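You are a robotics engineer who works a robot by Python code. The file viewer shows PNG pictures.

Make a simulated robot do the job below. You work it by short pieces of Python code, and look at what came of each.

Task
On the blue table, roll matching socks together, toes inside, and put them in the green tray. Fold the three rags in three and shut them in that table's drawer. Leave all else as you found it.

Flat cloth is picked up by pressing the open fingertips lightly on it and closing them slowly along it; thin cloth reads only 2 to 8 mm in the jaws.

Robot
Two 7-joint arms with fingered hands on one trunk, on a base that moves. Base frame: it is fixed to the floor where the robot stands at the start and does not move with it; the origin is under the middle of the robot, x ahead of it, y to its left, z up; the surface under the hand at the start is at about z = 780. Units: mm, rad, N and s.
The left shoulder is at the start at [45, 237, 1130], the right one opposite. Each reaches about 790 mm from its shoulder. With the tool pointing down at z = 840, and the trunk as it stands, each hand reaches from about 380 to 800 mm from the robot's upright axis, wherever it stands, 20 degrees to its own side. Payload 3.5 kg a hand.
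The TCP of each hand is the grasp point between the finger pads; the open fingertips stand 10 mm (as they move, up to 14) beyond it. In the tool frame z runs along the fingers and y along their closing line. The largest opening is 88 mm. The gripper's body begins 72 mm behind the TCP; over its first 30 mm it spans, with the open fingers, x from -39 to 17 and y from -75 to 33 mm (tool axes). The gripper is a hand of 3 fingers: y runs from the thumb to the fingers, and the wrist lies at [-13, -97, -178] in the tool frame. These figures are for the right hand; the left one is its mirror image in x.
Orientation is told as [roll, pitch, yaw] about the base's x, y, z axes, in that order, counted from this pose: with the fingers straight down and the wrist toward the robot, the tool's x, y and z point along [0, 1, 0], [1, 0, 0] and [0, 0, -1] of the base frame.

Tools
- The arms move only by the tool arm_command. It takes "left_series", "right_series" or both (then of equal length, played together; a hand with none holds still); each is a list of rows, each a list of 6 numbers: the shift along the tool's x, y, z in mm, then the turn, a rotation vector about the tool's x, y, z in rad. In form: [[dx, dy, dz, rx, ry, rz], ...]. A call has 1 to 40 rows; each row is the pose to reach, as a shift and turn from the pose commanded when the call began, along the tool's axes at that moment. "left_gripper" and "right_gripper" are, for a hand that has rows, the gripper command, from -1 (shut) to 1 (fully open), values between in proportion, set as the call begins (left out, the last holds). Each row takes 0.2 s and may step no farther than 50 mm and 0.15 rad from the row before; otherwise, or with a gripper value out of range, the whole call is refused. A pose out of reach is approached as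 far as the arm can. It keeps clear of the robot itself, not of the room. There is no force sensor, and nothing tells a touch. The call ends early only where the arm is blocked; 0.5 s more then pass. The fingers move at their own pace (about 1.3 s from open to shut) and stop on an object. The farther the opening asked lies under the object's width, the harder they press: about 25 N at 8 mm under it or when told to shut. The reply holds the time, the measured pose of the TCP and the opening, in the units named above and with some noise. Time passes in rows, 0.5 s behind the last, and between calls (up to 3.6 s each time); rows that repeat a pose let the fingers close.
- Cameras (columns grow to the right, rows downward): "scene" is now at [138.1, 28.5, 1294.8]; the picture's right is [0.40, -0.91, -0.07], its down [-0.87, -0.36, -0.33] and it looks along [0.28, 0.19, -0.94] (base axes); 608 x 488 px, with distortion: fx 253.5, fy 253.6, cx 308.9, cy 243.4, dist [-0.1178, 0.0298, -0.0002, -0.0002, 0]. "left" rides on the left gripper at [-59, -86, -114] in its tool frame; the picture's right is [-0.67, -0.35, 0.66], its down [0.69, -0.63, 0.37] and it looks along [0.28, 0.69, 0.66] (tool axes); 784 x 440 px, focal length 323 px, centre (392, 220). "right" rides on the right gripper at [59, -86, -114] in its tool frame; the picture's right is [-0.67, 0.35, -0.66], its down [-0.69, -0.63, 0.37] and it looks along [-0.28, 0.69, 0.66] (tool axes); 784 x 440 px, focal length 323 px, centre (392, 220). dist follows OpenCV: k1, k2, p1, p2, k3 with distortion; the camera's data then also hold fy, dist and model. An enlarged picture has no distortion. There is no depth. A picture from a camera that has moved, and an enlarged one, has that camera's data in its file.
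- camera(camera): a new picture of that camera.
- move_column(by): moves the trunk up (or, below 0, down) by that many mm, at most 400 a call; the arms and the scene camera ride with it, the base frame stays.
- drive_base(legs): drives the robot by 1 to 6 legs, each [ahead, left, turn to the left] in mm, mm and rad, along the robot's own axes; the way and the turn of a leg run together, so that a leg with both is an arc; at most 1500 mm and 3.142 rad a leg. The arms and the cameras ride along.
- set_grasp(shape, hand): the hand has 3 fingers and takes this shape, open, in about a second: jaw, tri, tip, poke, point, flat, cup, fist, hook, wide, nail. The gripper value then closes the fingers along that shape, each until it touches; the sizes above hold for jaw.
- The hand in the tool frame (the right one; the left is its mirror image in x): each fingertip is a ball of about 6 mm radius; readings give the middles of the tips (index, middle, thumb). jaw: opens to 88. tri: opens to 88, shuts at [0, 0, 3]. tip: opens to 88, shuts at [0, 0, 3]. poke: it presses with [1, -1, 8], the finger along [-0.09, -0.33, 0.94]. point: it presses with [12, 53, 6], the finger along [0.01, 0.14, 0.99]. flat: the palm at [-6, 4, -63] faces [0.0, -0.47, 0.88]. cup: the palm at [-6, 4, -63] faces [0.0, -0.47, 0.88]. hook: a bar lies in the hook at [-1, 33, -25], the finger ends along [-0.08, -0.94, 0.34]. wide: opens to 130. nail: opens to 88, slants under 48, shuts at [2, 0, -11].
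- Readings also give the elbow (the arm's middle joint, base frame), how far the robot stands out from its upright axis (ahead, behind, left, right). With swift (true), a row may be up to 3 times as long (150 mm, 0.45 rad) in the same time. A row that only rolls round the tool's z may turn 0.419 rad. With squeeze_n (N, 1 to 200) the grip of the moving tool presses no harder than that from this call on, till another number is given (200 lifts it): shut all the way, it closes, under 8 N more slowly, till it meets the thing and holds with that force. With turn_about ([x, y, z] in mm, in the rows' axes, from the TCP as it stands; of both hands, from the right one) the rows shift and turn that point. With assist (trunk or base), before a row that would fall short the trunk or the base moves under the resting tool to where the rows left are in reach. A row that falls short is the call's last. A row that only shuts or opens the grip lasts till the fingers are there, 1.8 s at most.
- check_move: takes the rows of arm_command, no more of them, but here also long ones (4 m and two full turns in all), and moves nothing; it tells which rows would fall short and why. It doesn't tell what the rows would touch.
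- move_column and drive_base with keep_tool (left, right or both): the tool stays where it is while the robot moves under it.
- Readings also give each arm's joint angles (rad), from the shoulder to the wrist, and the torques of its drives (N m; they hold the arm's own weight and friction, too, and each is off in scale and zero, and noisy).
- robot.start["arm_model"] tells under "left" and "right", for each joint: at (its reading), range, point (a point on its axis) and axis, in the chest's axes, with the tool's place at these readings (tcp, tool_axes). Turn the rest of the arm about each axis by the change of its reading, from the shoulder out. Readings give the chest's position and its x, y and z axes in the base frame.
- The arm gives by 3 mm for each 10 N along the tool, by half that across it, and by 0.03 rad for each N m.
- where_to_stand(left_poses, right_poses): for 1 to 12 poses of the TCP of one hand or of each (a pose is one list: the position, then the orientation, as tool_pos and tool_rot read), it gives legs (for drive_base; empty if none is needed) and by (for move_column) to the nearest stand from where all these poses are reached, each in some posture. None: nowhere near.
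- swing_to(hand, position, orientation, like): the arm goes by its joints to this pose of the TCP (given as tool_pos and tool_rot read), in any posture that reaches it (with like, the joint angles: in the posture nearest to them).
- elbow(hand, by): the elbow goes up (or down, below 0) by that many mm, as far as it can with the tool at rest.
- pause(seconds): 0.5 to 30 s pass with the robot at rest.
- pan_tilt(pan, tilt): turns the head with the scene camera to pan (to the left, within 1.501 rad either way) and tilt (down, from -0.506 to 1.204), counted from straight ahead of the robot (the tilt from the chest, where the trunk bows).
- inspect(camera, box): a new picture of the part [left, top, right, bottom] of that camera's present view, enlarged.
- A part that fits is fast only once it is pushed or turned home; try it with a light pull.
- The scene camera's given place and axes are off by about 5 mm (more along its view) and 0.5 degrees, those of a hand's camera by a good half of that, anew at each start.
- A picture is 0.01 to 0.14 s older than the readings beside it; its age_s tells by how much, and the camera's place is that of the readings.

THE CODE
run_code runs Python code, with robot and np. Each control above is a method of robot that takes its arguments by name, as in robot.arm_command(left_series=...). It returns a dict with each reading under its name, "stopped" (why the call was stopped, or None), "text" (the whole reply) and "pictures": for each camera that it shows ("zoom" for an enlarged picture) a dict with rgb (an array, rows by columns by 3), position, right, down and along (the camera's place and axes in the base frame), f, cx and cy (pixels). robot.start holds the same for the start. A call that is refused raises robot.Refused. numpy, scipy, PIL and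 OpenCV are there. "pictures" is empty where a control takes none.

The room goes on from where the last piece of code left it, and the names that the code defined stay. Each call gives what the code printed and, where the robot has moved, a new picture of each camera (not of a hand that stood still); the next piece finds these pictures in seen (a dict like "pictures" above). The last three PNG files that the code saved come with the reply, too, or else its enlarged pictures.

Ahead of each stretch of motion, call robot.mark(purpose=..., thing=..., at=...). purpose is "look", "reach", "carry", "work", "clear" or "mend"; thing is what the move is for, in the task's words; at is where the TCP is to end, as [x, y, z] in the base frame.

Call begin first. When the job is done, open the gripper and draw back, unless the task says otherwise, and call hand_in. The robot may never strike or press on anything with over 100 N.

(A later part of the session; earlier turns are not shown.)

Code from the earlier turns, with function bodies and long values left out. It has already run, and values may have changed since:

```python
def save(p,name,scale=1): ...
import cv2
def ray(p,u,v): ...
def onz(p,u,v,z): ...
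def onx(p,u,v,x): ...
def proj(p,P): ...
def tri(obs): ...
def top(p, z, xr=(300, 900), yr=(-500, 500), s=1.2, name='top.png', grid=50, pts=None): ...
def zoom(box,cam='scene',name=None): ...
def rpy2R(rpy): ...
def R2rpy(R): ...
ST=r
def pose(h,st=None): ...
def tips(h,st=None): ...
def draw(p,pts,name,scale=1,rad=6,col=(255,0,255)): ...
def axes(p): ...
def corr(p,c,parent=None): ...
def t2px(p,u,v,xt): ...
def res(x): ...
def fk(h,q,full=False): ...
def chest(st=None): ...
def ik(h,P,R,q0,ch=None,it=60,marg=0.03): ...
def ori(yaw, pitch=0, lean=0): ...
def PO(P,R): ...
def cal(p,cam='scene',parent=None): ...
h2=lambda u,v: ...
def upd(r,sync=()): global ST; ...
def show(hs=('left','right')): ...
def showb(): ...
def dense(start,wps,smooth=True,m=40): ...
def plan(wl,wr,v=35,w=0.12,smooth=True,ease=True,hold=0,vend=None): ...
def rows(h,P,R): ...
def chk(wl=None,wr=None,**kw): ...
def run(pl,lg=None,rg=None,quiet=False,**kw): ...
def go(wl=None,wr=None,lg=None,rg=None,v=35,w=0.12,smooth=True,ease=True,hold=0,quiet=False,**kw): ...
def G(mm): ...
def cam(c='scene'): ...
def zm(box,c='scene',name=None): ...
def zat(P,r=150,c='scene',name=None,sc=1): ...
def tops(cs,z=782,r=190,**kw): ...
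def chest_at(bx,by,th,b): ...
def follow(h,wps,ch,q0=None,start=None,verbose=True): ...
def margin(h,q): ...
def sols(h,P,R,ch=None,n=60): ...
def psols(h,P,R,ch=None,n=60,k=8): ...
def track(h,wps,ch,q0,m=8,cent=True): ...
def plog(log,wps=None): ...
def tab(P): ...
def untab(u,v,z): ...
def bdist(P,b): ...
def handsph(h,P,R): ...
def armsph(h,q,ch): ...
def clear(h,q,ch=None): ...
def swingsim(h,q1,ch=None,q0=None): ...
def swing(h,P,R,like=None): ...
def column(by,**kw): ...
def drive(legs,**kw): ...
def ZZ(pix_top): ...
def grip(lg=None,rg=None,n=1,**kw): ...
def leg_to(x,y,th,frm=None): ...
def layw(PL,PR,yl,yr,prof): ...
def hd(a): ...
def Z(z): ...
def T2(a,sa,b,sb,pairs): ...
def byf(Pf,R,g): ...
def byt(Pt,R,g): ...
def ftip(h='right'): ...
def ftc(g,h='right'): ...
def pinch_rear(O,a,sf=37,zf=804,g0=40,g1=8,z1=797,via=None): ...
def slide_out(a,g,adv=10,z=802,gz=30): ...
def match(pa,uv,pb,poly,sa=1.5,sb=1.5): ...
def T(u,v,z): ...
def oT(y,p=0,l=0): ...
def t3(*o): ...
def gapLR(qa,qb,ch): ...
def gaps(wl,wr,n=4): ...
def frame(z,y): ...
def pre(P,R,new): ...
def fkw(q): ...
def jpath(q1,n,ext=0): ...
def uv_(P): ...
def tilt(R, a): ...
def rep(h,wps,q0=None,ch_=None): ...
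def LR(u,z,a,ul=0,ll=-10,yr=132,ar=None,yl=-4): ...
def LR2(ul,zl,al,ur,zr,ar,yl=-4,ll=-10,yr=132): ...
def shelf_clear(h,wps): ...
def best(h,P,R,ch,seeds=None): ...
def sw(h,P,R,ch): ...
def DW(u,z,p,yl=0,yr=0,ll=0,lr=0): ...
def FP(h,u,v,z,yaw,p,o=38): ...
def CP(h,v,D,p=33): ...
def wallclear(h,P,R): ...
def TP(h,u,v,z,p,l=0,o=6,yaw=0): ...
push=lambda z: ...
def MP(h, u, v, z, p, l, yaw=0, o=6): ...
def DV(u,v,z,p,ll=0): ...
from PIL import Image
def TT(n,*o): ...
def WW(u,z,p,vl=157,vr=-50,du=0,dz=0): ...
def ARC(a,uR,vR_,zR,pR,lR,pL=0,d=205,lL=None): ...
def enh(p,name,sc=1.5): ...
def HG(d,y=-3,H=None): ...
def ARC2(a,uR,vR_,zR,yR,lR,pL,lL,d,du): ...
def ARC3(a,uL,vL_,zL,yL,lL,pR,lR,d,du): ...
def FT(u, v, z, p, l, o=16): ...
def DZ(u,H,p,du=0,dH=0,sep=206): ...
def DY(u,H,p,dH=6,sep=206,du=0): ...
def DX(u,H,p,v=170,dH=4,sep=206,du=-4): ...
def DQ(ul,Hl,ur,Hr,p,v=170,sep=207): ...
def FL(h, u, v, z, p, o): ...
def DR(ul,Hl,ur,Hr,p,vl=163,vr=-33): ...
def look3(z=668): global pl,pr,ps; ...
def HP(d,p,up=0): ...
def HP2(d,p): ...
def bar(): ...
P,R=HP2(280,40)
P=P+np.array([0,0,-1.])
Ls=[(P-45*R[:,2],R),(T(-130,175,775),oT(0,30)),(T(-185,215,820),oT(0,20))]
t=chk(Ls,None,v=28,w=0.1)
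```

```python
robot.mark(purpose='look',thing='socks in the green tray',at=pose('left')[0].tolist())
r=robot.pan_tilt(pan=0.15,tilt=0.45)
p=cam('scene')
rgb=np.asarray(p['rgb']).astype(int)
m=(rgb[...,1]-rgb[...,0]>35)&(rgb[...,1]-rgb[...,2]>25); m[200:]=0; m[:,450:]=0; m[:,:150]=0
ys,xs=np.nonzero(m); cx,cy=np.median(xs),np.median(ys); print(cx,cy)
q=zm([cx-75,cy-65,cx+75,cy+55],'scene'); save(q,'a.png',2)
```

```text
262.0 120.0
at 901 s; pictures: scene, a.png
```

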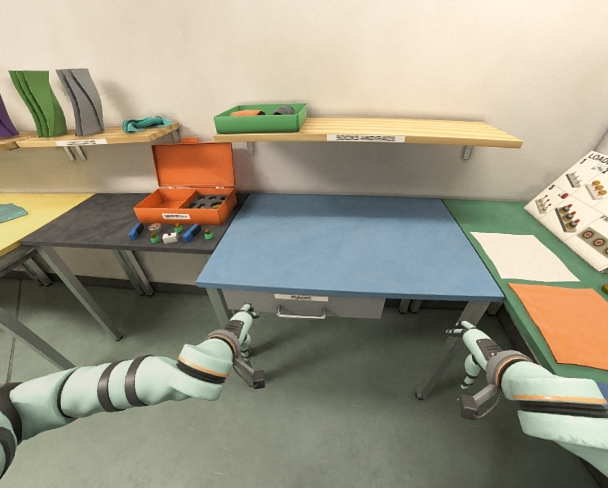

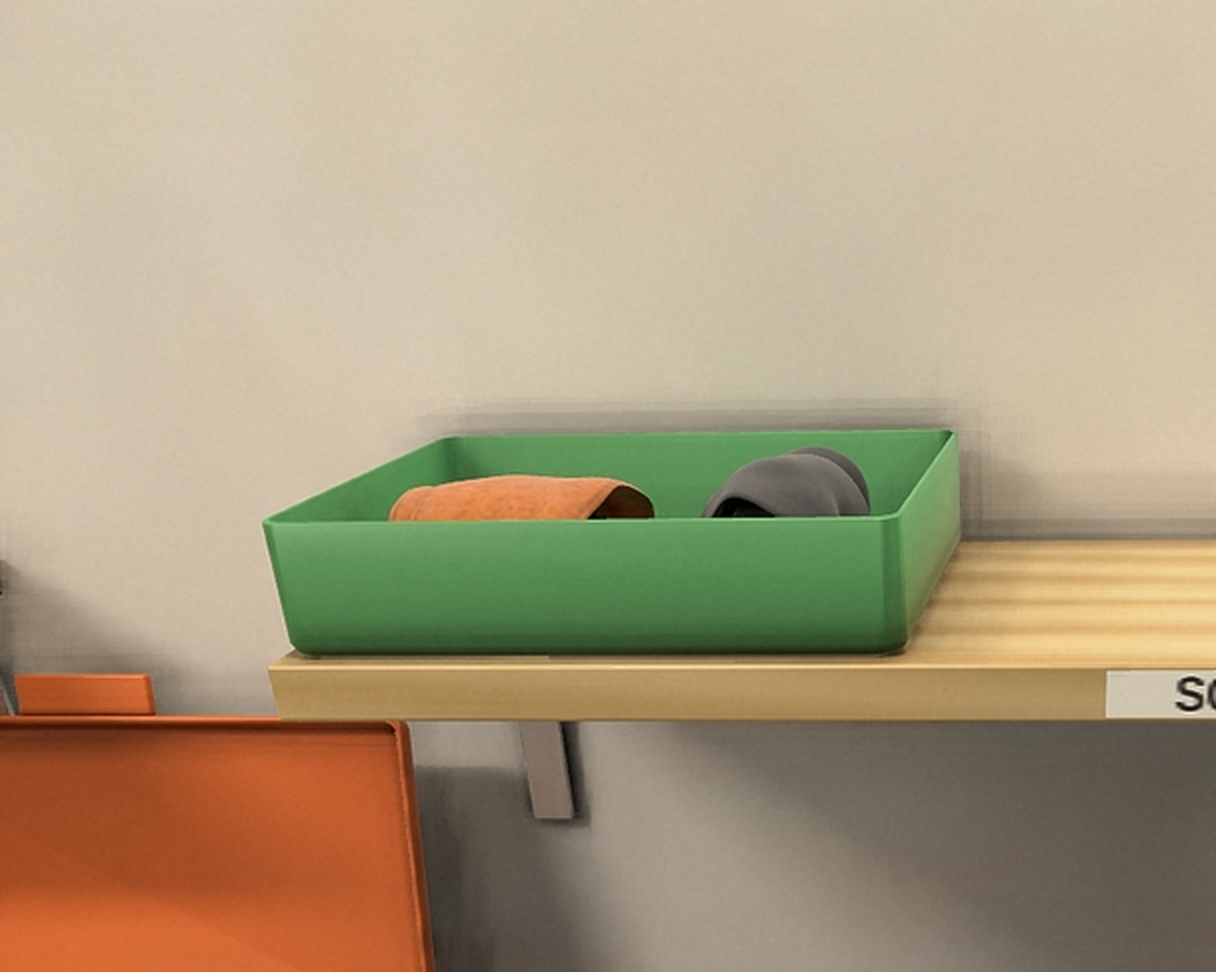

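```python
s0=robot.start['pictures']['scene']
Image.fromarray(np.asarray(s0['rgb']).astype(np.uint8)).resize((1216,976),Image.BICUBIC).save('a.png')
save(cam('scene'),'b.png',2)
print(ST['left_finger_gap'],ST['right_finger_gap'])
```

```text
81.2 81.5
at 903 s; pictures: a.png, b.png
```

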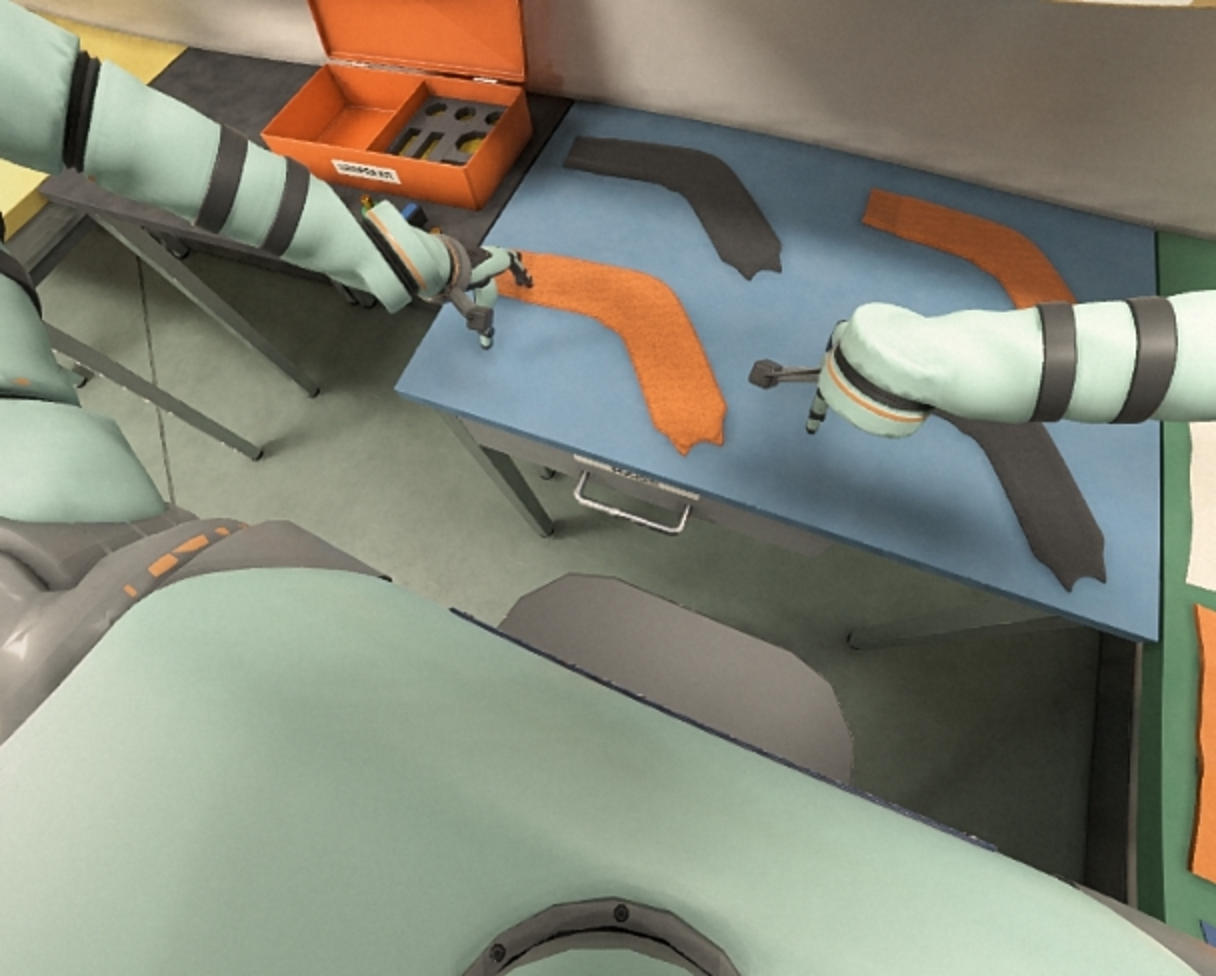

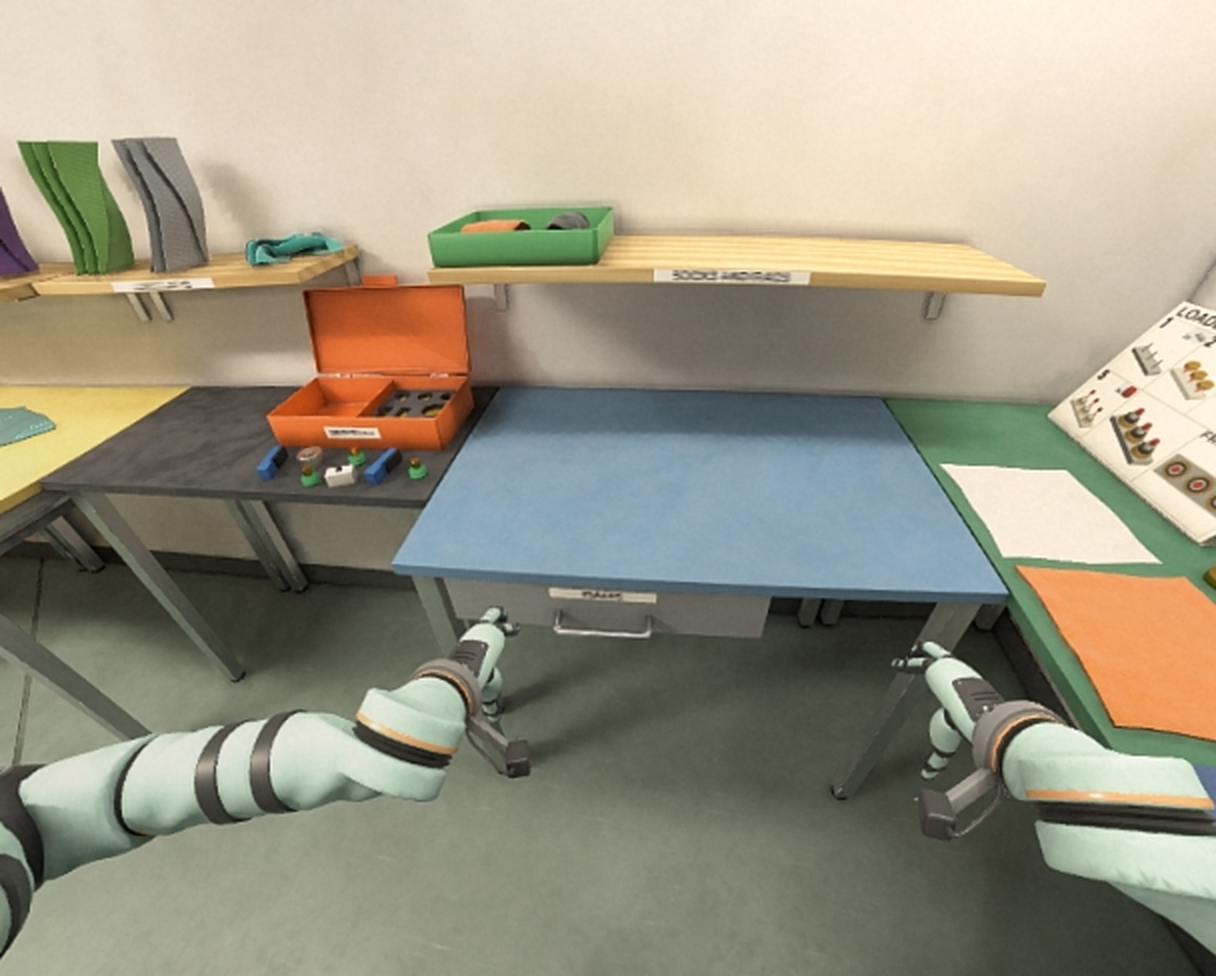

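```python
pics=[]
def scan(n,v,d=0):
    if isinstance(v,dict):
        if 'rgb' in v and 'position' in v: pics.append((n,v))
        elif d<2:
            for k,x in list(v.items()): scan(f'{n}[{k}]',x,d+1)
    elif isinstance(v,(list,tuple)) and d<2 and len(v)<50:
        for k,x in enumerate(v): scan(f'{n}[{k}]',x,d+1)
for n,v in list(globals().items()):
    if n not in('pics',): scan(n,v)
print(len(pics)); print([n for n,_ in pics][:80])
sel=pics[:30]
W,H=304,244
sheet=np.zeros((H*5,W*6,3),np.uint8)
for i,(n,v) in enumerate(sel):
    im=cv2.resize(np.asarray(v['rgb']).astype(np.uint8),(W,H)); cv2.putText(im,n,(3,16),0,.5,(255,0,255),2)
    sheet[(i//6)*H:(i//6+1)*H,(i%6)*W:(i%6+1)*W]=im
Image.fromarray(sheet).save('a.png')
```

```text
159
['seen[scene]', 'seen[right]', 'seen[left]', 'p', 'S0', 'S1', 'S2', 'Z1', 'Z2', 'Za', 'Zb', 'Zc', 'Zd', 'L0', 'Ze', 'Zr', 'Zl', 'OBS[0][1]', 'OBS[1][1]', 'OBS[2][1]', 'OBS[3][1]', 'OBS[4][1]', 'OBS[5][1]', 'OBS[6][1]', 'OBS[7][1]', 'OBS[8][1]', 'OBS[9][1]', 'OBS[10][1]', 'OBS[11][1]', 'OBS[12][1]', 'OBS[13][1]', 'OBS[14][1]', 'OBS[15][1]', 'OBS[16][1]', 'OBS[17][1]', 'OBS[18][1]', 'OBS[19][1]', 'OBS[20][1]', 'OBS[21][1]', 'OBS[22][1]', 'OBS[23][1]', 'OBS[24][1]', 'OBS[25][1]', 'OBS[26][1]', 'OBS[27][1]', 'OBS[28][1]', 'OBS[29][1]', 'OBS[30][1]', 'OBS[31][1]', 'OBS[32][1]', 'OBS[33][1]', 'OBS[34][1]', 'OBS[35][1]', 'OBS[36][1]', 'OBS[37][1]', 'OBS[38][1]', 'OBS[39][1]', 'FIX[0][1]', 'FIX[0][2]', 'FIX[1][1]', 'FIX[1][2]', 'FIX[2][1]', 'FIX[2][2]', 'FIX[3][1]', 'FIX[3][2]', 'FIX[4][1]', 'FIX[4][2]', 'FIX[5][1]', 'FIX[5][2]', 'FIX[6][1]', 'FIX[6][2]', 'FIX[7][1]', 'FIX[7][2]', 'FIX[8][1]', 'FIX[8][2]', 'c[pictures][zoom]', 'c0', 'c1', 'c2', 'c3']
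at 903 s; pictures: a.png
```

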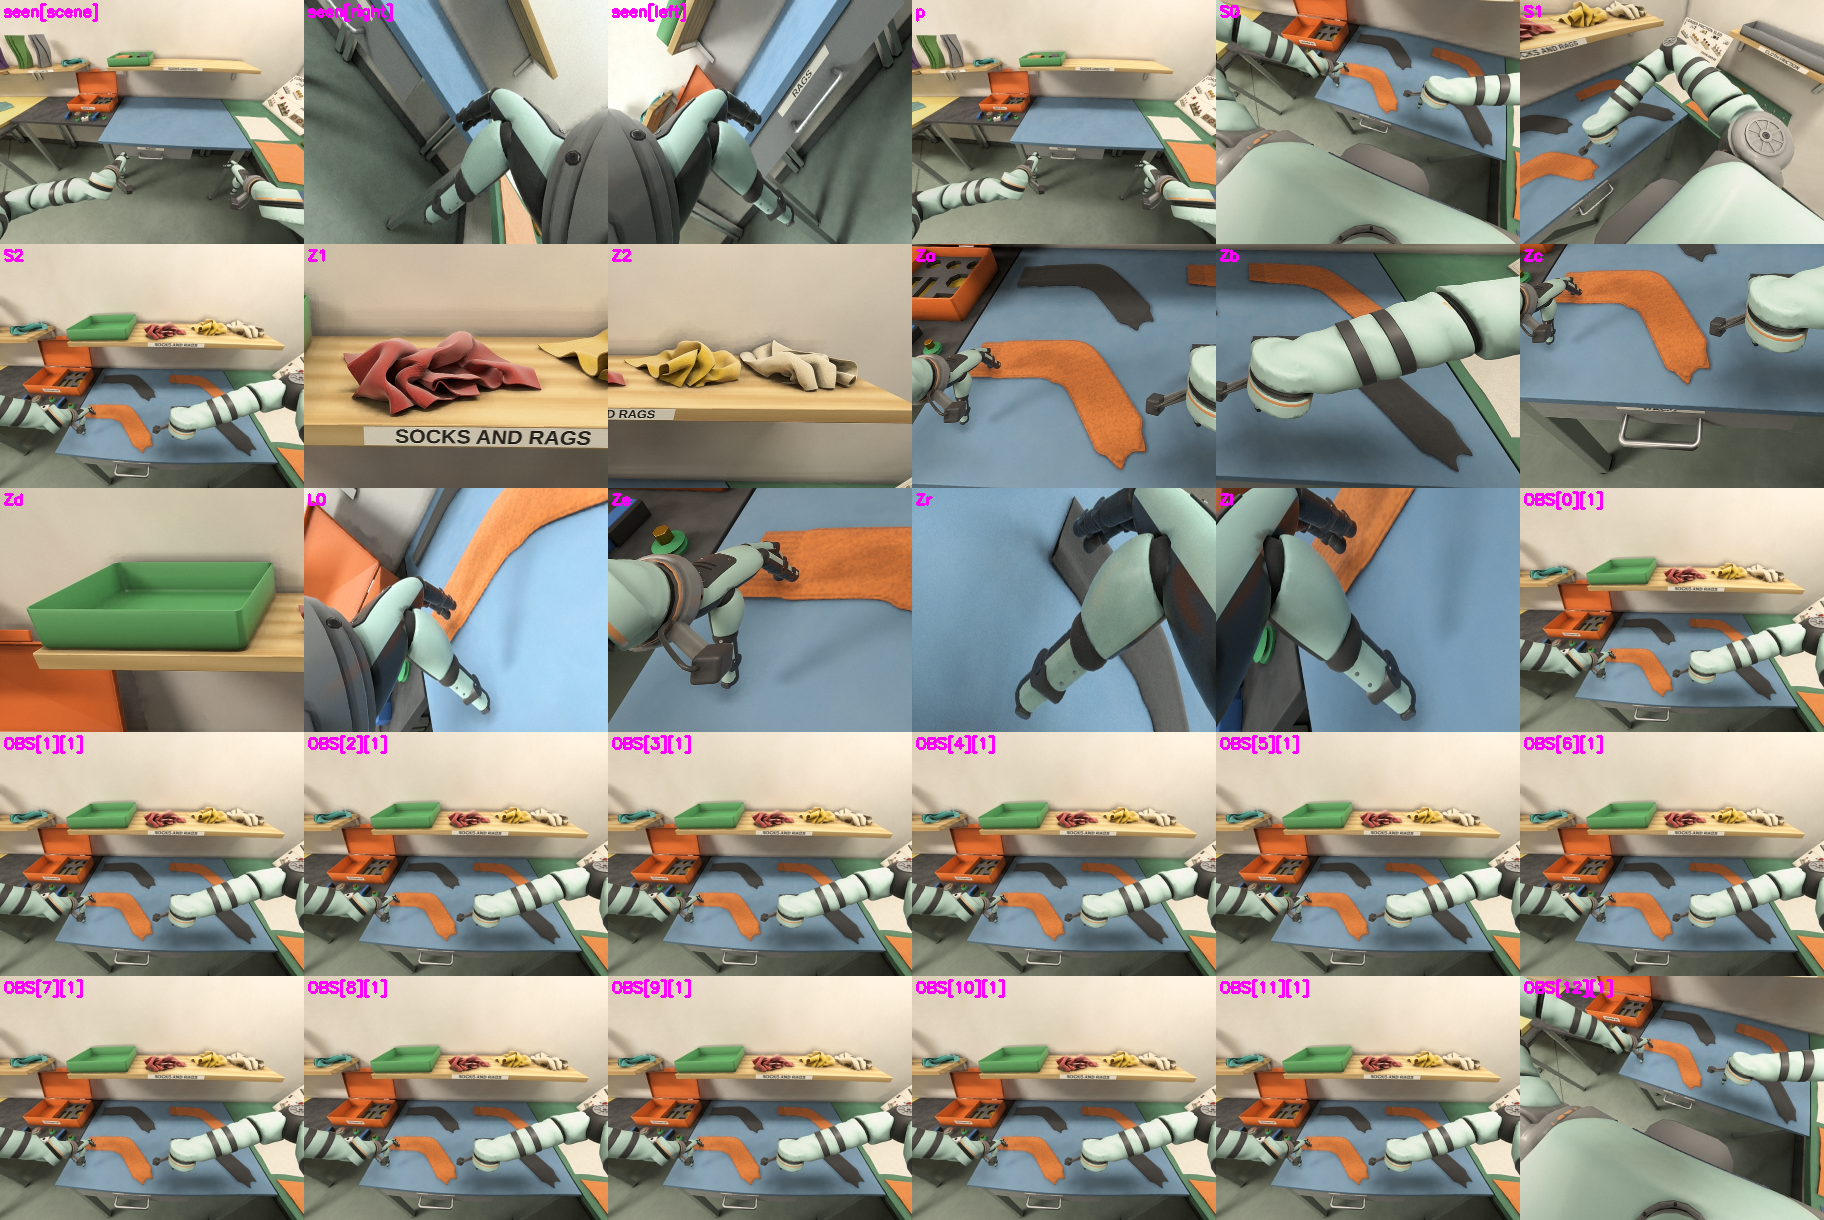

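Request:
hand_in()

```text
Handed in.
```

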